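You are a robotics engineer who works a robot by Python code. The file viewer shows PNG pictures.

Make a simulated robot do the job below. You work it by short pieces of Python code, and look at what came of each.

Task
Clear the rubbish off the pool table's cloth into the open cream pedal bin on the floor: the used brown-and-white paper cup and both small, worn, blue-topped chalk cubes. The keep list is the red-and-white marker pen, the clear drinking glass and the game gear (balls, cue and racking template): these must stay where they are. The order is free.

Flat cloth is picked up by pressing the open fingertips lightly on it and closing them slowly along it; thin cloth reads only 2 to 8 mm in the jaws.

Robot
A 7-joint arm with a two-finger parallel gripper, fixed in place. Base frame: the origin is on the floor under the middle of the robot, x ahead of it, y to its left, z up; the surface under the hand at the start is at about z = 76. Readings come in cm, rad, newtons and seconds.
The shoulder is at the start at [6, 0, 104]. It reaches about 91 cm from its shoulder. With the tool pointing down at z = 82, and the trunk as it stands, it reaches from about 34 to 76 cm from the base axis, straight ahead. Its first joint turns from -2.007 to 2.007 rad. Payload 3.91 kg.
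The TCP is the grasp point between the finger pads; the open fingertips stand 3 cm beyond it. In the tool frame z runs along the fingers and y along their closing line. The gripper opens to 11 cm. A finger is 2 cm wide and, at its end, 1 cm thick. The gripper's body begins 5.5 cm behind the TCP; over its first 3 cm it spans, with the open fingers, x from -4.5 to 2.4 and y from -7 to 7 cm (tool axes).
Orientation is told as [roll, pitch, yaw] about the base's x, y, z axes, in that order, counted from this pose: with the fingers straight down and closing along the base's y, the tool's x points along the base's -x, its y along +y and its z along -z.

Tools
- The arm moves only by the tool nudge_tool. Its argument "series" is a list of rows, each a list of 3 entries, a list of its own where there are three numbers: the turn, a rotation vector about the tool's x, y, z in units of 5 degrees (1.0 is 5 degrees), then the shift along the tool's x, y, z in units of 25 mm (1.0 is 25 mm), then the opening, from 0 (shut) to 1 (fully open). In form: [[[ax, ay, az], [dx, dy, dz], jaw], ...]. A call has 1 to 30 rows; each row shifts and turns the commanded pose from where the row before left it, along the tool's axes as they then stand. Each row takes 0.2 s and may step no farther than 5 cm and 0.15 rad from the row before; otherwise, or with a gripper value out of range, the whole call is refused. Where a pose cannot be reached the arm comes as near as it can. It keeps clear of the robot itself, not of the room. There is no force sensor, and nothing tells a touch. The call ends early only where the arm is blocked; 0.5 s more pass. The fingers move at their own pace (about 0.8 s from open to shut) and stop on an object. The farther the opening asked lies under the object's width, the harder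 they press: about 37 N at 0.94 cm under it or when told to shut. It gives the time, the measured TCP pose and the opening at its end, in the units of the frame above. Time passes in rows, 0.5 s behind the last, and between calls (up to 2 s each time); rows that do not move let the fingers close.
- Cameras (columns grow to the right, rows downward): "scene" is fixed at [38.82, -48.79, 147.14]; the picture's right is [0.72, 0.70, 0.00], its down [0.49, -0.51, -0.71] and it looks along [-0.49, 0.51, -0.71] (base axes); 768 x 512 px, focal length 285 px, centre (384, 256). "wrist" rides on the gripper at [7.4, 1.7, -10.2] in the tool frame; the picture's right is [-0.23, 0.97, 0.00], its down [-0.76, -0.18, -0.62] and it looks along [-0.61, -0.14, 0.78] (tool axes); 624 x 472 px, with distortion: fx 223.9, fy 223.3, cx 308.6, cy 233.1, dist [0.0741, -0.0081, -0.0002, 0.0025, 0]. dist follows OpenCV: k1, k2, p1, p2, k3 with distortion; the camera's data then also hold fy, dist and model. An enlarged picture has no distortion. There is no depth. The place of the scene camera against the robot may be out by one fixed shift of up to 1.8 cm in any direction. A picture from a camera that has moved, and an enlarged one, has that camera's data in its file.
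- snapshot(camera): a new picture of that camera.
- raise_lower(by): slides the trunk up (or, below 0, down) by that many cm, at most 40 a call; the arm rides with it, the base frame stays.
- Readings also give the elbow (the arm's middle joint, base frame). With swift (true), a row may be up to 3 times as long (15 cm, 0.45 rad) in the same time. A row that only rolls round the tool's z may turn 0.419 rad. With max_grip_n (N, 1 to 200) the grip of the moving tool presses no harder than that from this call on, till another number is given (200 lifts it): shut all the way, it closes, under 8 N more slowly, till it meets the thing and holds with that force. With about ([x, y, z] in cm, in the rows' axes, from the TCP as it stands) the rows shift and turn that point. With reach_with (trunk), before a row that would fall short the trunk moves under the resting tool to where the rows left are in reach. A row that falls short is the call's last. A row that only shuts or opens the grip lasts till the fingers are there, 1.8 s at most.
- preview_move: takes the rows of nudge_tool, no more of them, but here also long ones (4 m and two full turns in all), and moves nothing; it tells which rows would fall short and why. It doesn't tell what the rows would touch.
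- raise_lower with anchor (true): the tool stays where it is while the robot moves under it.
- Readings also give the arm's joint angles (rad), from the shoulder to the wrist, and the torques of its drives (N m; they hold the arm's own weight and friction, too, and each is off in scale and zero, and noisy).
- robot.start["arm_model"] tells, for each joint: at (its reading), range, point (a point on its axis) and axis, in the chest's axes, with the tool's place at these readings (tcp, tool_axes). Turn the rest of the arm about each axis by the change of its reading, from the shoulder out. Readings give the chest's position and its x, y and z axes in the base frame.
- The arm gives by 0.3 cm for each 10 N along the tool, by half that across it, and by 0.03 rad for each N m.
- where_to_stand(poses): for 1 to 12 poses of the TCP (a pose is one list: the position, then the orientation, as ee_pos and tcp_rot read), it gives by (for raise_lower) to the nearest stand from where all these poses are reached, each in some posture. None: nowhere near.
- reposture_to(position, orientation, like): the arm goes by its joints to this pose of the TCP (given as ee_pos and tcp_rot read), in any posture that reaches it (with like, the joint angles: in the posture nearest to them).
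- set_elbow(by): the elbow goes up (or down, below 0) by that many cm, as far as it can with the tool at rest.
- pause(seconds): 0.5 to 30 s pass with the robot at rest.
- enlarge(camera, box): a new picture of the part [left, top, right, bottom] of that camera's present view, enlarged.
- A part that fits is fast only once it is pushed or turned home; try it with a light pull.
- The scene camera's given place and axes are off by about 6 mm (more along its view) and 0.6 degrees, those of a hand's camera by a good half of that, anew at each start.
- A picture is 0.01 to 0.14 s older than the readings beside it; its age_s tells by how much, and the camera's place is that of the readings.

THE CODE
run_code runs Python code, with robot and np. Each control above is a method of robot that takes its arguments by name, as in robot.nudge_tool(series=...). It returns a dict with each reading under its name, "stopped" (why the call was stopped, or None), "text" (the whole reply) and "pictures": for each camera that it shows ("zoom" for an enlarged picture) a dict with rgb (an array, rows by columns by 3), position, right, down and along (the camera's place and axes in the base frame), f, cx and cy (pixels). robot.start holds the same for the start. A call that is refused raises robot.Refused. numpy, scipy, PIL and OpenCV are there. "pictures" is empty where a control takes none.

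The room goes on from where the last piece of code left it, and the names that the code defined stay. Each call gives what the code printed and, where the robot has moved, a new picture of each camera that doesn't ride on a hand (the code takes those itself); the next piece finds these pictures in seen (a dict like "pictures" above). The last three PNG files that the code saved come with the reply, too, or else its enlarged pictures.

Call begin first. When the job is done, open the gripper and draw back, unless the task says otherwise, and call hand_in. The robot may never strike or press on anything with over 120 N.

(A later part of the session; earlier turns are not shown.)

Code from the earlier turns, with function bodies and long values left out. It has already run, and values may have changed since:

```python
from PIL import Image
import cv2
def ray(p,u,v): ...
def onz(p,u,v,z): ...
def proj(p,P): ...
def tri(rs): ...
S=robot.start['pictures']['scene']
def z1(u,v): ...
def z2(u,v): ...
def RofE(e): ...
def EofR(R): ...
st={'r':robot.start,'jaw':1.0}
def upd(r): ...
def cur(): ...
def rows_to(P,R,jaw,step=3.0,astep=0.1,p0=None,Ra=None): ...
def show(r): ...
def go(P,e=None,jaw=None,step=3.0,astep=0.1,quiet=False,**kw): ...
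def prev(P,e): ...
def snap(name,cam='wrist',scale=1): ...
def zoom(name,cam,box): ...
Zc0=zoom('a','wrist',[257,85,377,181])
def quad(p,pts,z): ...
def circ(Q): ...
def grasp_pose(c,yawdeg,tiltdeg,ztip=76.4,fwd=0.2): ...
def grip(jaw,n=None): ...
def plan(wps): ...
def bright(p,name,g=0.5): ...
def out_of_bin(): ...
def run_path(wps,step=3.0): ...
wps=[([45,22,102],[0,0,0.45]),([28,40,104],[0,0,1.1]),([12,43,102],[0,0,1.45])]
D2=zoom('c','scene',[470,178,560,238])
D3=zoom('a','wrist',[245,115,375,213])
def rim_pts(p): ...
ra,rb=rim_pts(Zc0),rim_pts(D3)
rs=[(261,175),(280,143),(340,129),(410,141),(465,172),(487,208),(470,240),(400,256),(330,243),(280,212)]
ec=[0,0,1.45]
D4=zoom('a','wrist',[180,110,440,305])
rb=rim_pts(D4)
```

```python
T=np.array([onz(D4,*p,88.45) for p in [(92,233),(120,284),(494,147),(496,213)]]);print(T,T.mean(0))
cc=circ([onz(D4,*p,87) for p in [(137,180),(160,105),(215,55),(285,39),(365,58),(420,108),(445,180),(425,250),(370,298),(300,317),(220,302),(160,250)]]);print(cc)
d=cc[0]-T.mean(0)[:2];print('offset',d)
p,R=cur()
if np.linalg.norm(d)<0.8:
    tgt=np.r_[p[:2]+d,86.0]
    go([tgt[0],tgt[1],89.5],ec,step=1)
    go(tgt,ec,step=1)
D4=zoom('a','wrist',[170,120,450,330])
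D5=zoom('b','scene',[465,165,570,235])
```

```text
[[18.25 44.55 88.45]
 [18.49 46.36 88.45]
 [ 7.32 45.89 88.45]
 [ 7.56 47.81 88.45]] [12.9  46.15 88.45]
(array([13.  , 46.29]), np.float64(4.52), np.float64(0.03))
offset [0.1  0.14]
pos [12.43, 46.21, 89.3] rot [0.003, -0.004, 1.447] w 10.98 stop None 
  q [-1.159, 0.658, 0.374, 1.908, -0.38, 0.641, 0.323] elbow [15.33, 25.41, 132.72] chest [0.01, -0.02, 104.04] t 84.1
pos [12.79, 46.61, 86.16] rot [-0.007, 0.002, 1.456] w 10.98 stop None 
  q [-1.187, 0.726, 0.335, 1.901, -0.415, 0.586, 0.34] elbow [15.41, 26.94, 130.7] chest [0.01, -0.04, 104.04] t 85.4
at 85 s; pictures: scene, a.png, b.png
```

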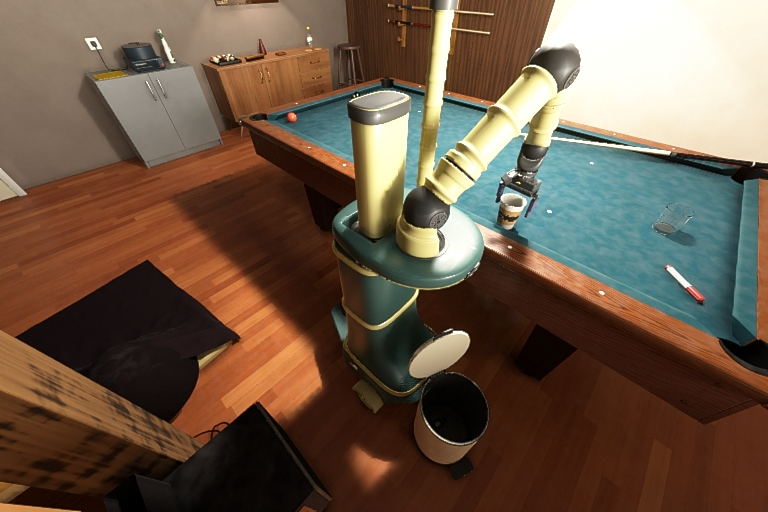

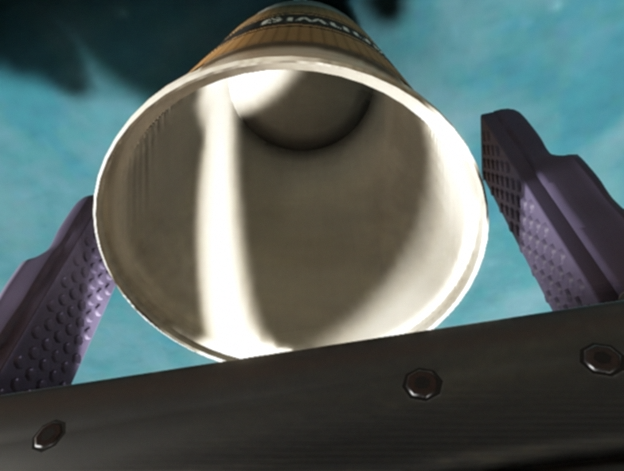

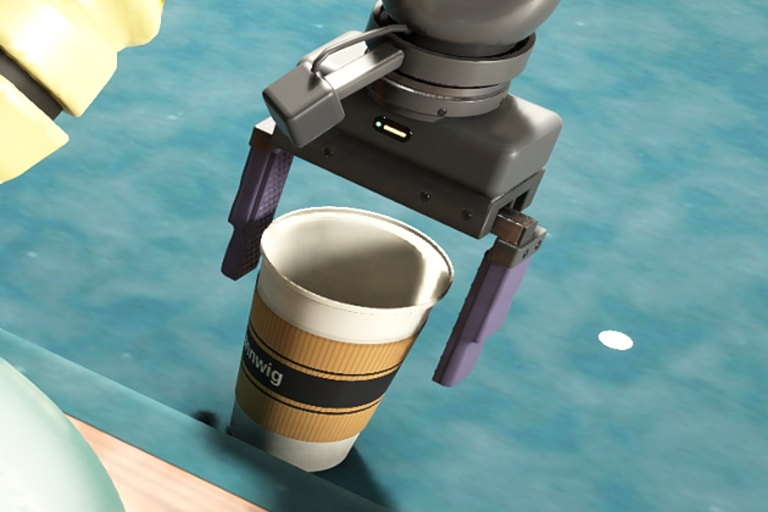

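```python
go([12.58,46.42,86.0],ec,step=1)
r=grip(0,7)
if r['width']>9.3: r=grip(0,7)
upd(robot.pause(seconds=0.5));print(st['r']['width'])
p,R=cur()
go(p+[0,0,4],ec,step=1)
D4=zoom('a','wrist',[170,120,450,330])
D5=zoom('b','scene',[465,160,570,230])
```

```text
pos [12.44, 46.45, 86.15] rot [0.002, -0.005, 1.448] w 10.98 stop None 
  q [-1.189, 0.723, 0.335, 1.916, -0.414, 0.565, 0.351] elbow [15.65, 26.92, 131.03] chest [0.0, -0.03, 104.04] t 85.8
pos [12.45, 46.46, 86.12] rot [0.002, -0.005, 1.448] w 8.69 stop None 
  q [-1.189, 0.724, 0.333, 1.915, -0.412, 0.567, 0.351] elbow [15.65, 26.92, 131.03] chest [0.01, -0.03, 104.04] t 87.6
8.38
pos [12.55, 46.24, 90.0] rot [0.002, -0.005, 1.448] w 7.95 stop None 
  q [-1.155, 0.648, 0.379, 1.904, -0.372, 0.654, 0.314] elbow [15.43, 24.46, 133.08] chest [0.01, -0.03, 104.04] t 89.3
at 89 s; pictures: scene, a.png, b.png
```

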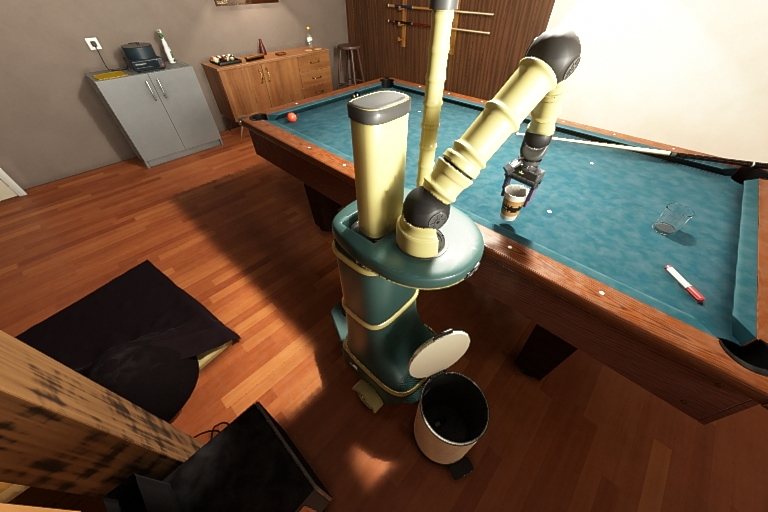

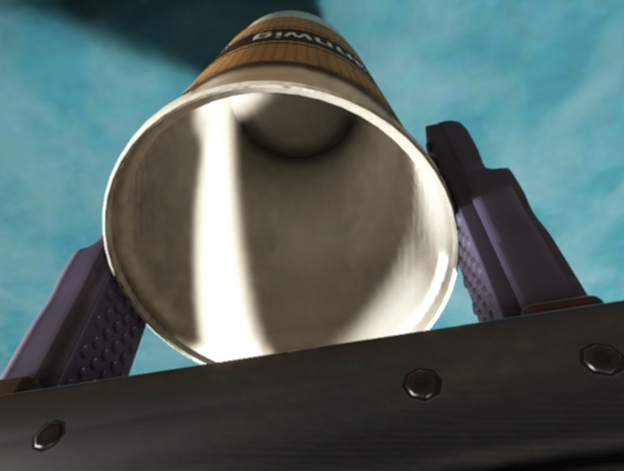

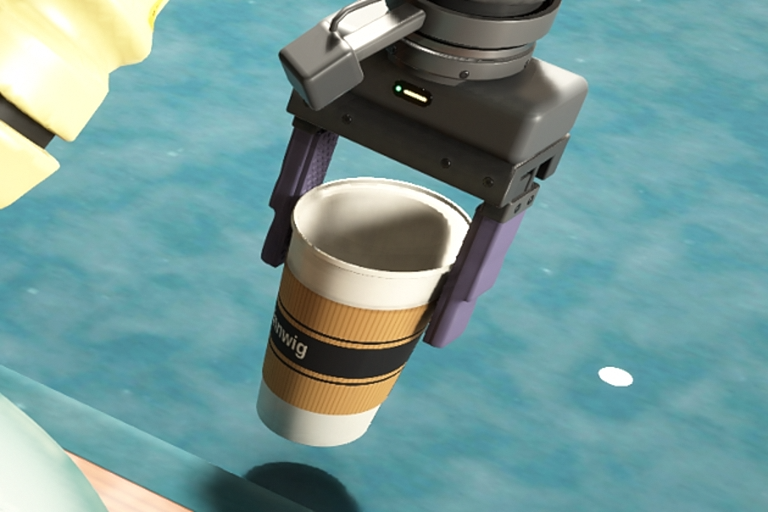

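```python
upd(robot.pause(seconds=1));print(st['r']['width'])
go([13,45.5,102],ec,step=2)
upd(robot.pause(seconds=1));print(st['r']['width'])
D4=zoom('a','wrist',[170,120,450,330])
D5=zoom('b','scene',[465,120,585,200])
```

```text
7.89
pos [12.87, 45.49, 102.15] rot [0.003, 0.007, 1.446] w 7.89 stop None 
  q [-1.066, 0.445, 0.476, 1.799, -0.241, 0.962, 0.197] elbow [14.15, 18.07, 137.67] chest [0.02, -0.0, 104.04] t 92.2
7.89
at 93 s; pictures: scene, a.png, b.png
```

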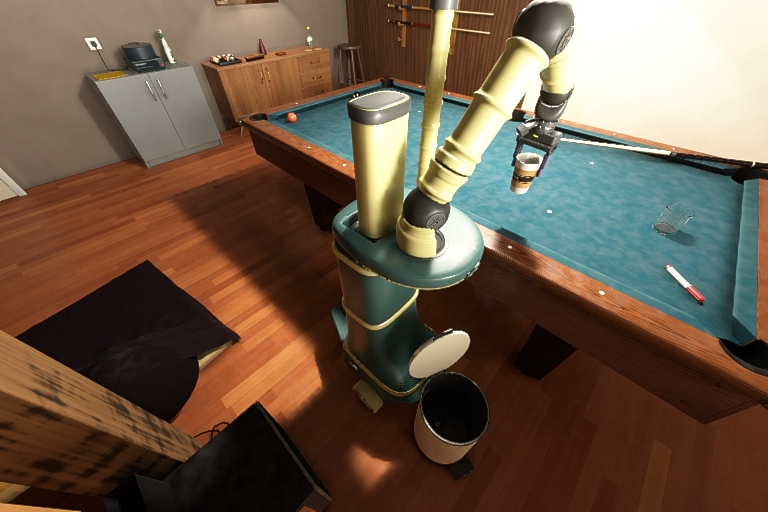

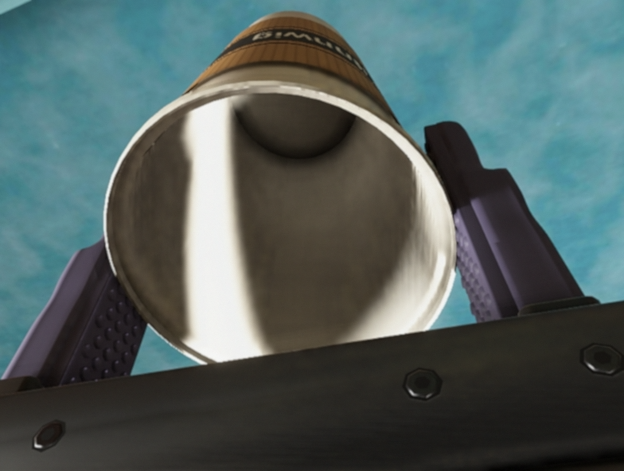

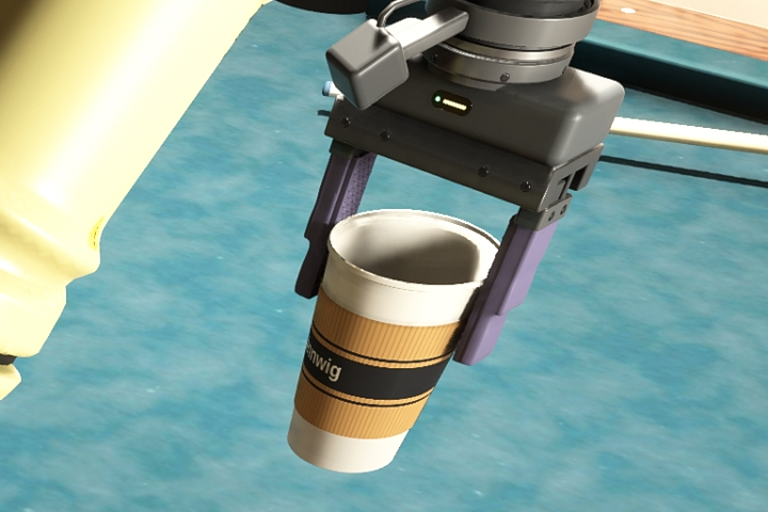

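```python
ok=run_path([([28,40,104],[0,0,1.1]),([45,22,102],[0,0,0.45]),([48,-9,92],[0,0.1,-0.3]),([42,-10,65],[0,0.2,-0.35]),([37,-8.4,52],[0,0.25,-0.35])],step=2.5)
snap('a')
zoom('b','scene',[360,290,600,480]);
```

```text
pos [28.21, 40.02, 104.16] rot [-0.005, -0.003, 1.108] w 7.89 stop None 
  q [-0.792, 0.391, 0.361, 1.789, -0.168, 0.984, 0.113] elbow [17.69, 13.53, 138.68] chest [0.0, -0.01, 104.04] t 95.0
pos [44.79, 22.21, 101.82] rot [0.004, 0.001, 0.445] w 7.89 stop None 
  q [-0.415, 0.384, 0.127, 1.857, -0.054, 0.906, 0.126] elbow [22.36, 7.74, 138.84] chest [0.0, -0.02, 104.04] t 97.4
pos [48.23, -9.15, 92.13] rot [-0.004, 0.095, -0.299] w 7.89 stop None 
  q [0.105, 0.553, -0.148, 1.948, 0.119, 0.747, -0.028] elbow [29.33, -2.97, 135.04] chest [0.02, 0.11, 103.88] t 100.7
pos [41.81, -9.93, 65.12] rot [0.005, 0.203, -0.354] w 7.89 stop None 
  q [0.26, 1.154, -0.024, 1.972, 0.197, 0.22, -0.117] elbow [41.64, -9.64, 116.59] chest [0.01, 0.1, 103.88] t 103.6
pos [36.88, -8.42, 51.86] rot [-0.007, 0.252, -0.343] w 7.89 stop None 
  q [0.271, 1.496, -0.002, 1.827, 0.192, 0.07, -0.12] elbow [43.65, -10.98, 103.39] chest [0.02, 0.12, 103.88] t 105.2
at 105 s; pictures: scene, a.png, b.png
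```

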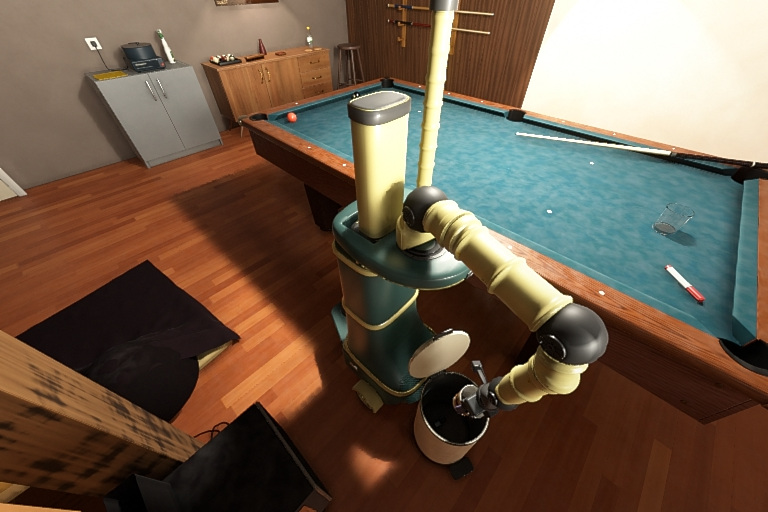

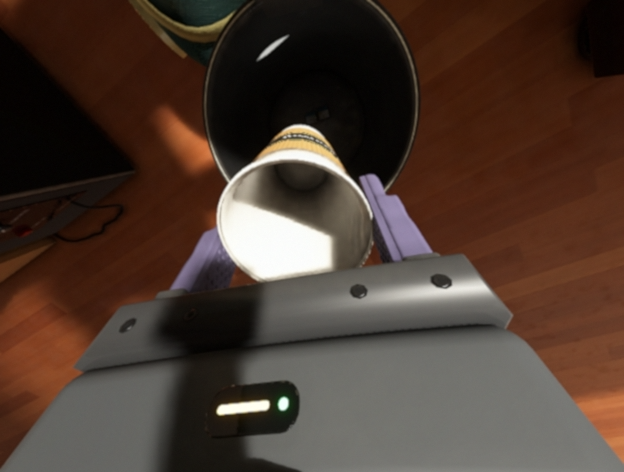

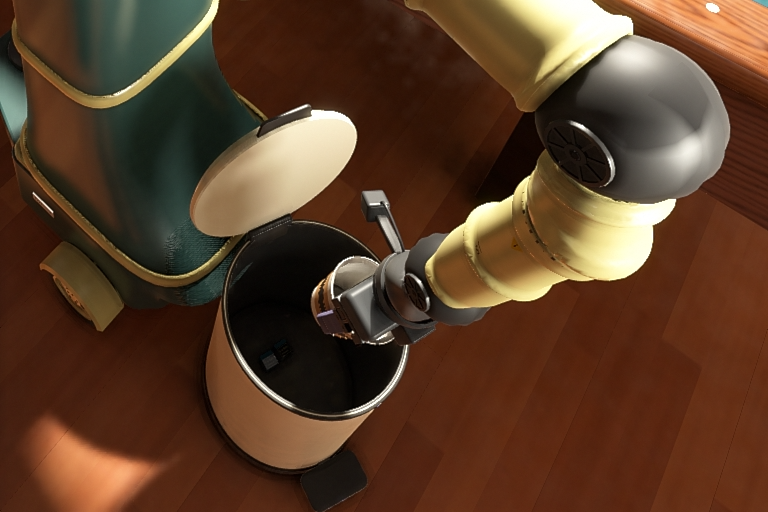

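```python
r=go([34.2,-7.3,41],[0,0.27,-0.35],step=1.5)
snap('a')
if not r['stopped']:
    grip(1.0)
    upd(robot.pause(seconds=1.5))
    Z=zoom('b','wrist',[210,55,430,220]);bright(Z,'b',0.6)
    snap('c')
```

```text
pos [34.24, -7.1, 40.97] rot [-0.001, 0.271, -0.35] w 7.89 stop None 
  q [0.276, 1.784, 0.009, 1.56, 0.188, 0.068, -0.115] elbow [41.76, -10.13, 92.24] chest [0.02, 0.09, 103.88] t 107.1
pos [34.3, -7.15, 41.12] rot [-0.001, 0.271, -0.35] w 10.97 stop None 
  q [0.276, 1.782, 0.009, 1.564, 0.188, 0.066, -0.115] elbow [41.76, -10.13, 92.24] chest [0.02, 0.09, 103.88] t 107.7
at 110 s; pictures: scene, a.png, b.png, c.png
```

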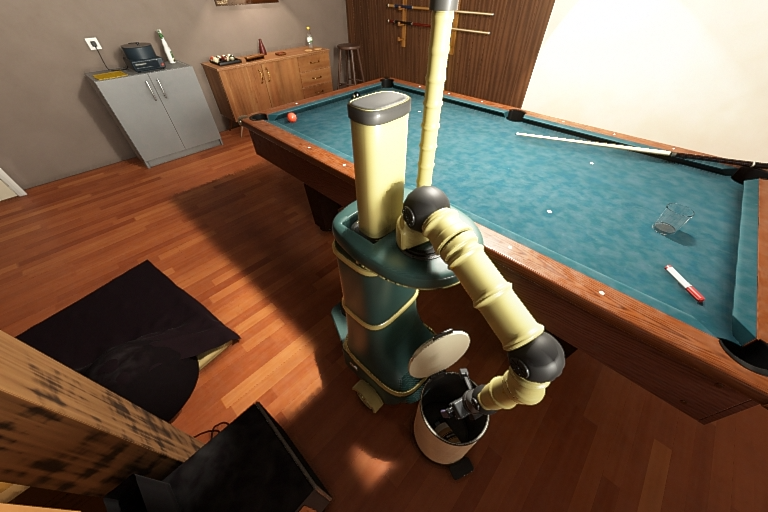

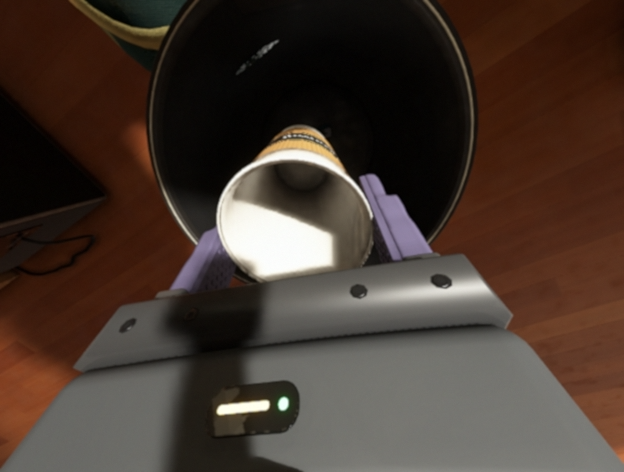

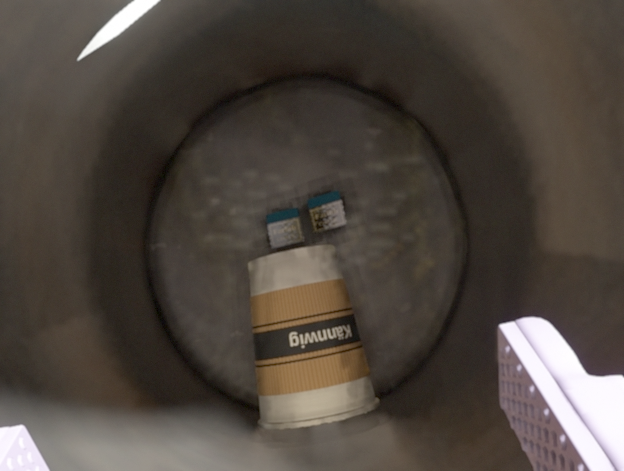

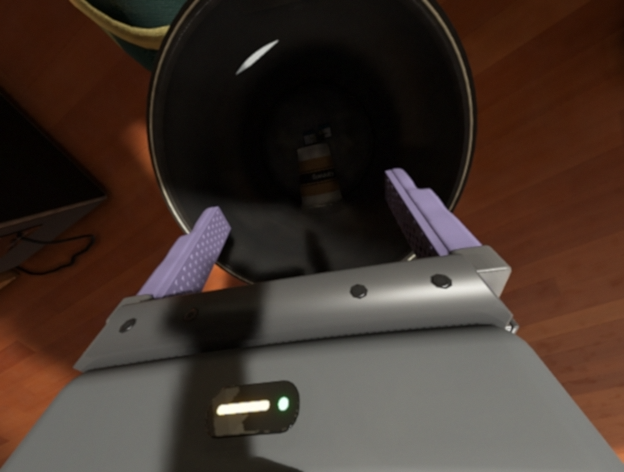

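```python
out_of_bin()
go([45,-5,100],[0,0.35,0])
Z=zoom('a','wrist',[250,70,370,180]);bright(Z,'a',0.55)
go([45,20,106],[0,0,0.3])
go([14,44,108],[0,0,1.0])
F=robot.snapshot(camera='scene')['pictures']['scene']
im=np.vstack([S['rgb'][60:350,230:768],F['rgb'][60:350,230:768]])
Image.fromarray(im).resize((1076,1160),Image.LANCZOS).save('b.png')
zoom('c','scene',[480,150,768,342]);
```

```text
pos [48.42, -8.98, 91.87] rot [0.001, 0.101, -0.304] w 10.97 stop None 
  q [0.098, 0.559, -0.154, 1.946, 0.131, 0.749, -0.03] elbow [29.69, -2.96, 135.1] chest [0.04, 0.09, 103.85] t 116.0
pos [44.87, -5.01, 100.26] rot [-0.005, 0.347, -0.001] w 10.97 stop None 
  q [0.023, 0.45, -0.108, 1.847, -0.002, 1.192, -0.127] elbow [26.18, -1.09, 137.32] chest [0.03, 0.09, 103.85] t 117.2
pos [44.84, 19.94, 106.24] rot [0.006, 0.004, 0.303] w 10.97 stop None 
  q [-0.394, 0.307, 0.099, 1.817, -0.03, 1.019, 0.202] elbow [19.86, 6.07, 139.58] chest [0.03, 0.09, 103.85] t 119.4
pos [14.16, 44.32, 107.59] rot [-0.005, 0.001, 0.994] w 10.97 stop None 
  q [-1.033, 0.351, 0.466, 1.738, -0.182, 1.096, 0.564] elbow [12.97, 15.08, 139.25] chest [0.02, 0.09, 103.85] t 122.6
at 123 s; pictures: scene, a.png, b.png, c.png
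```

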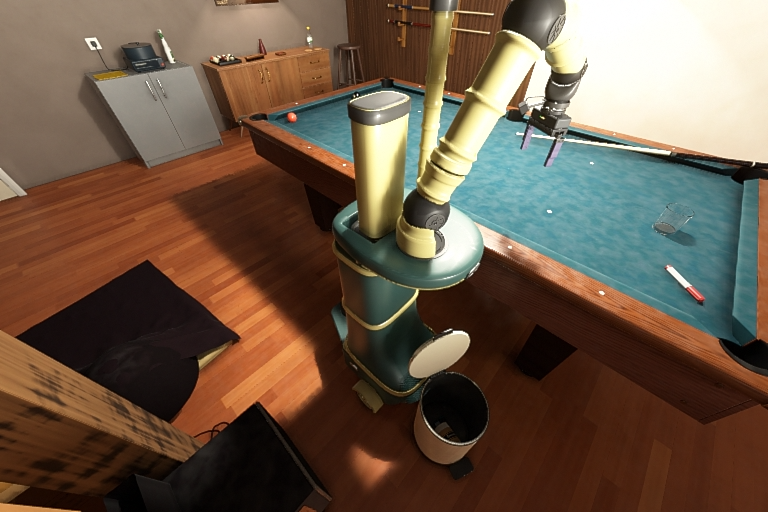

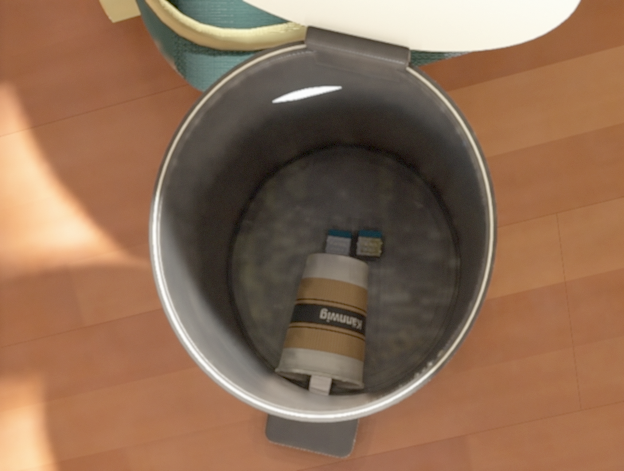

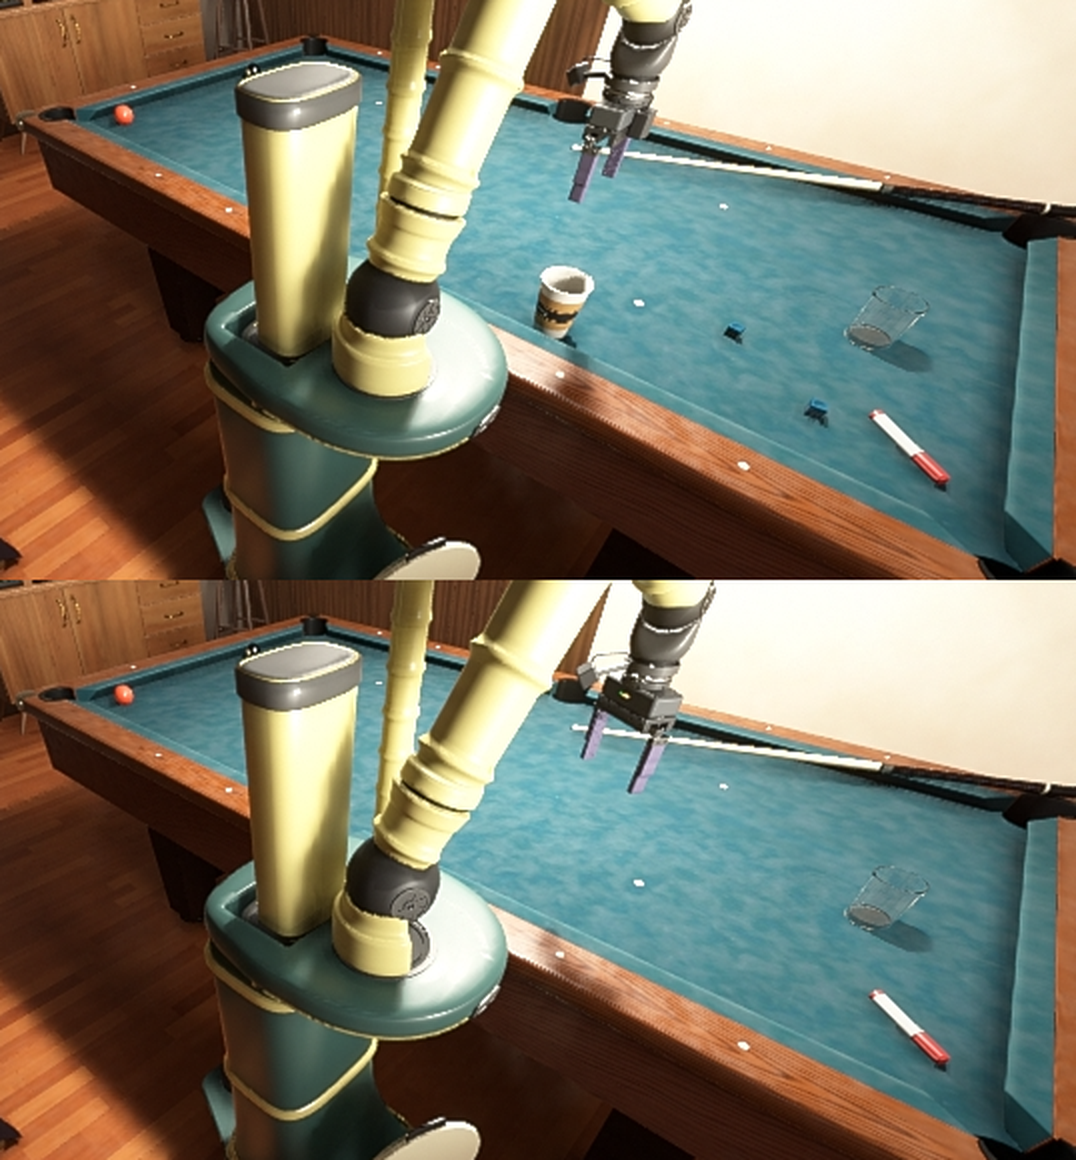

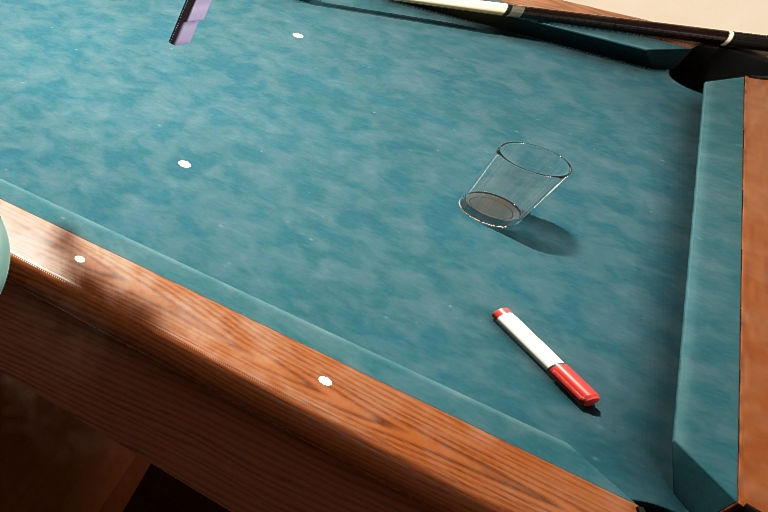

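Request:
hand_in()

```text
Handed in.
```

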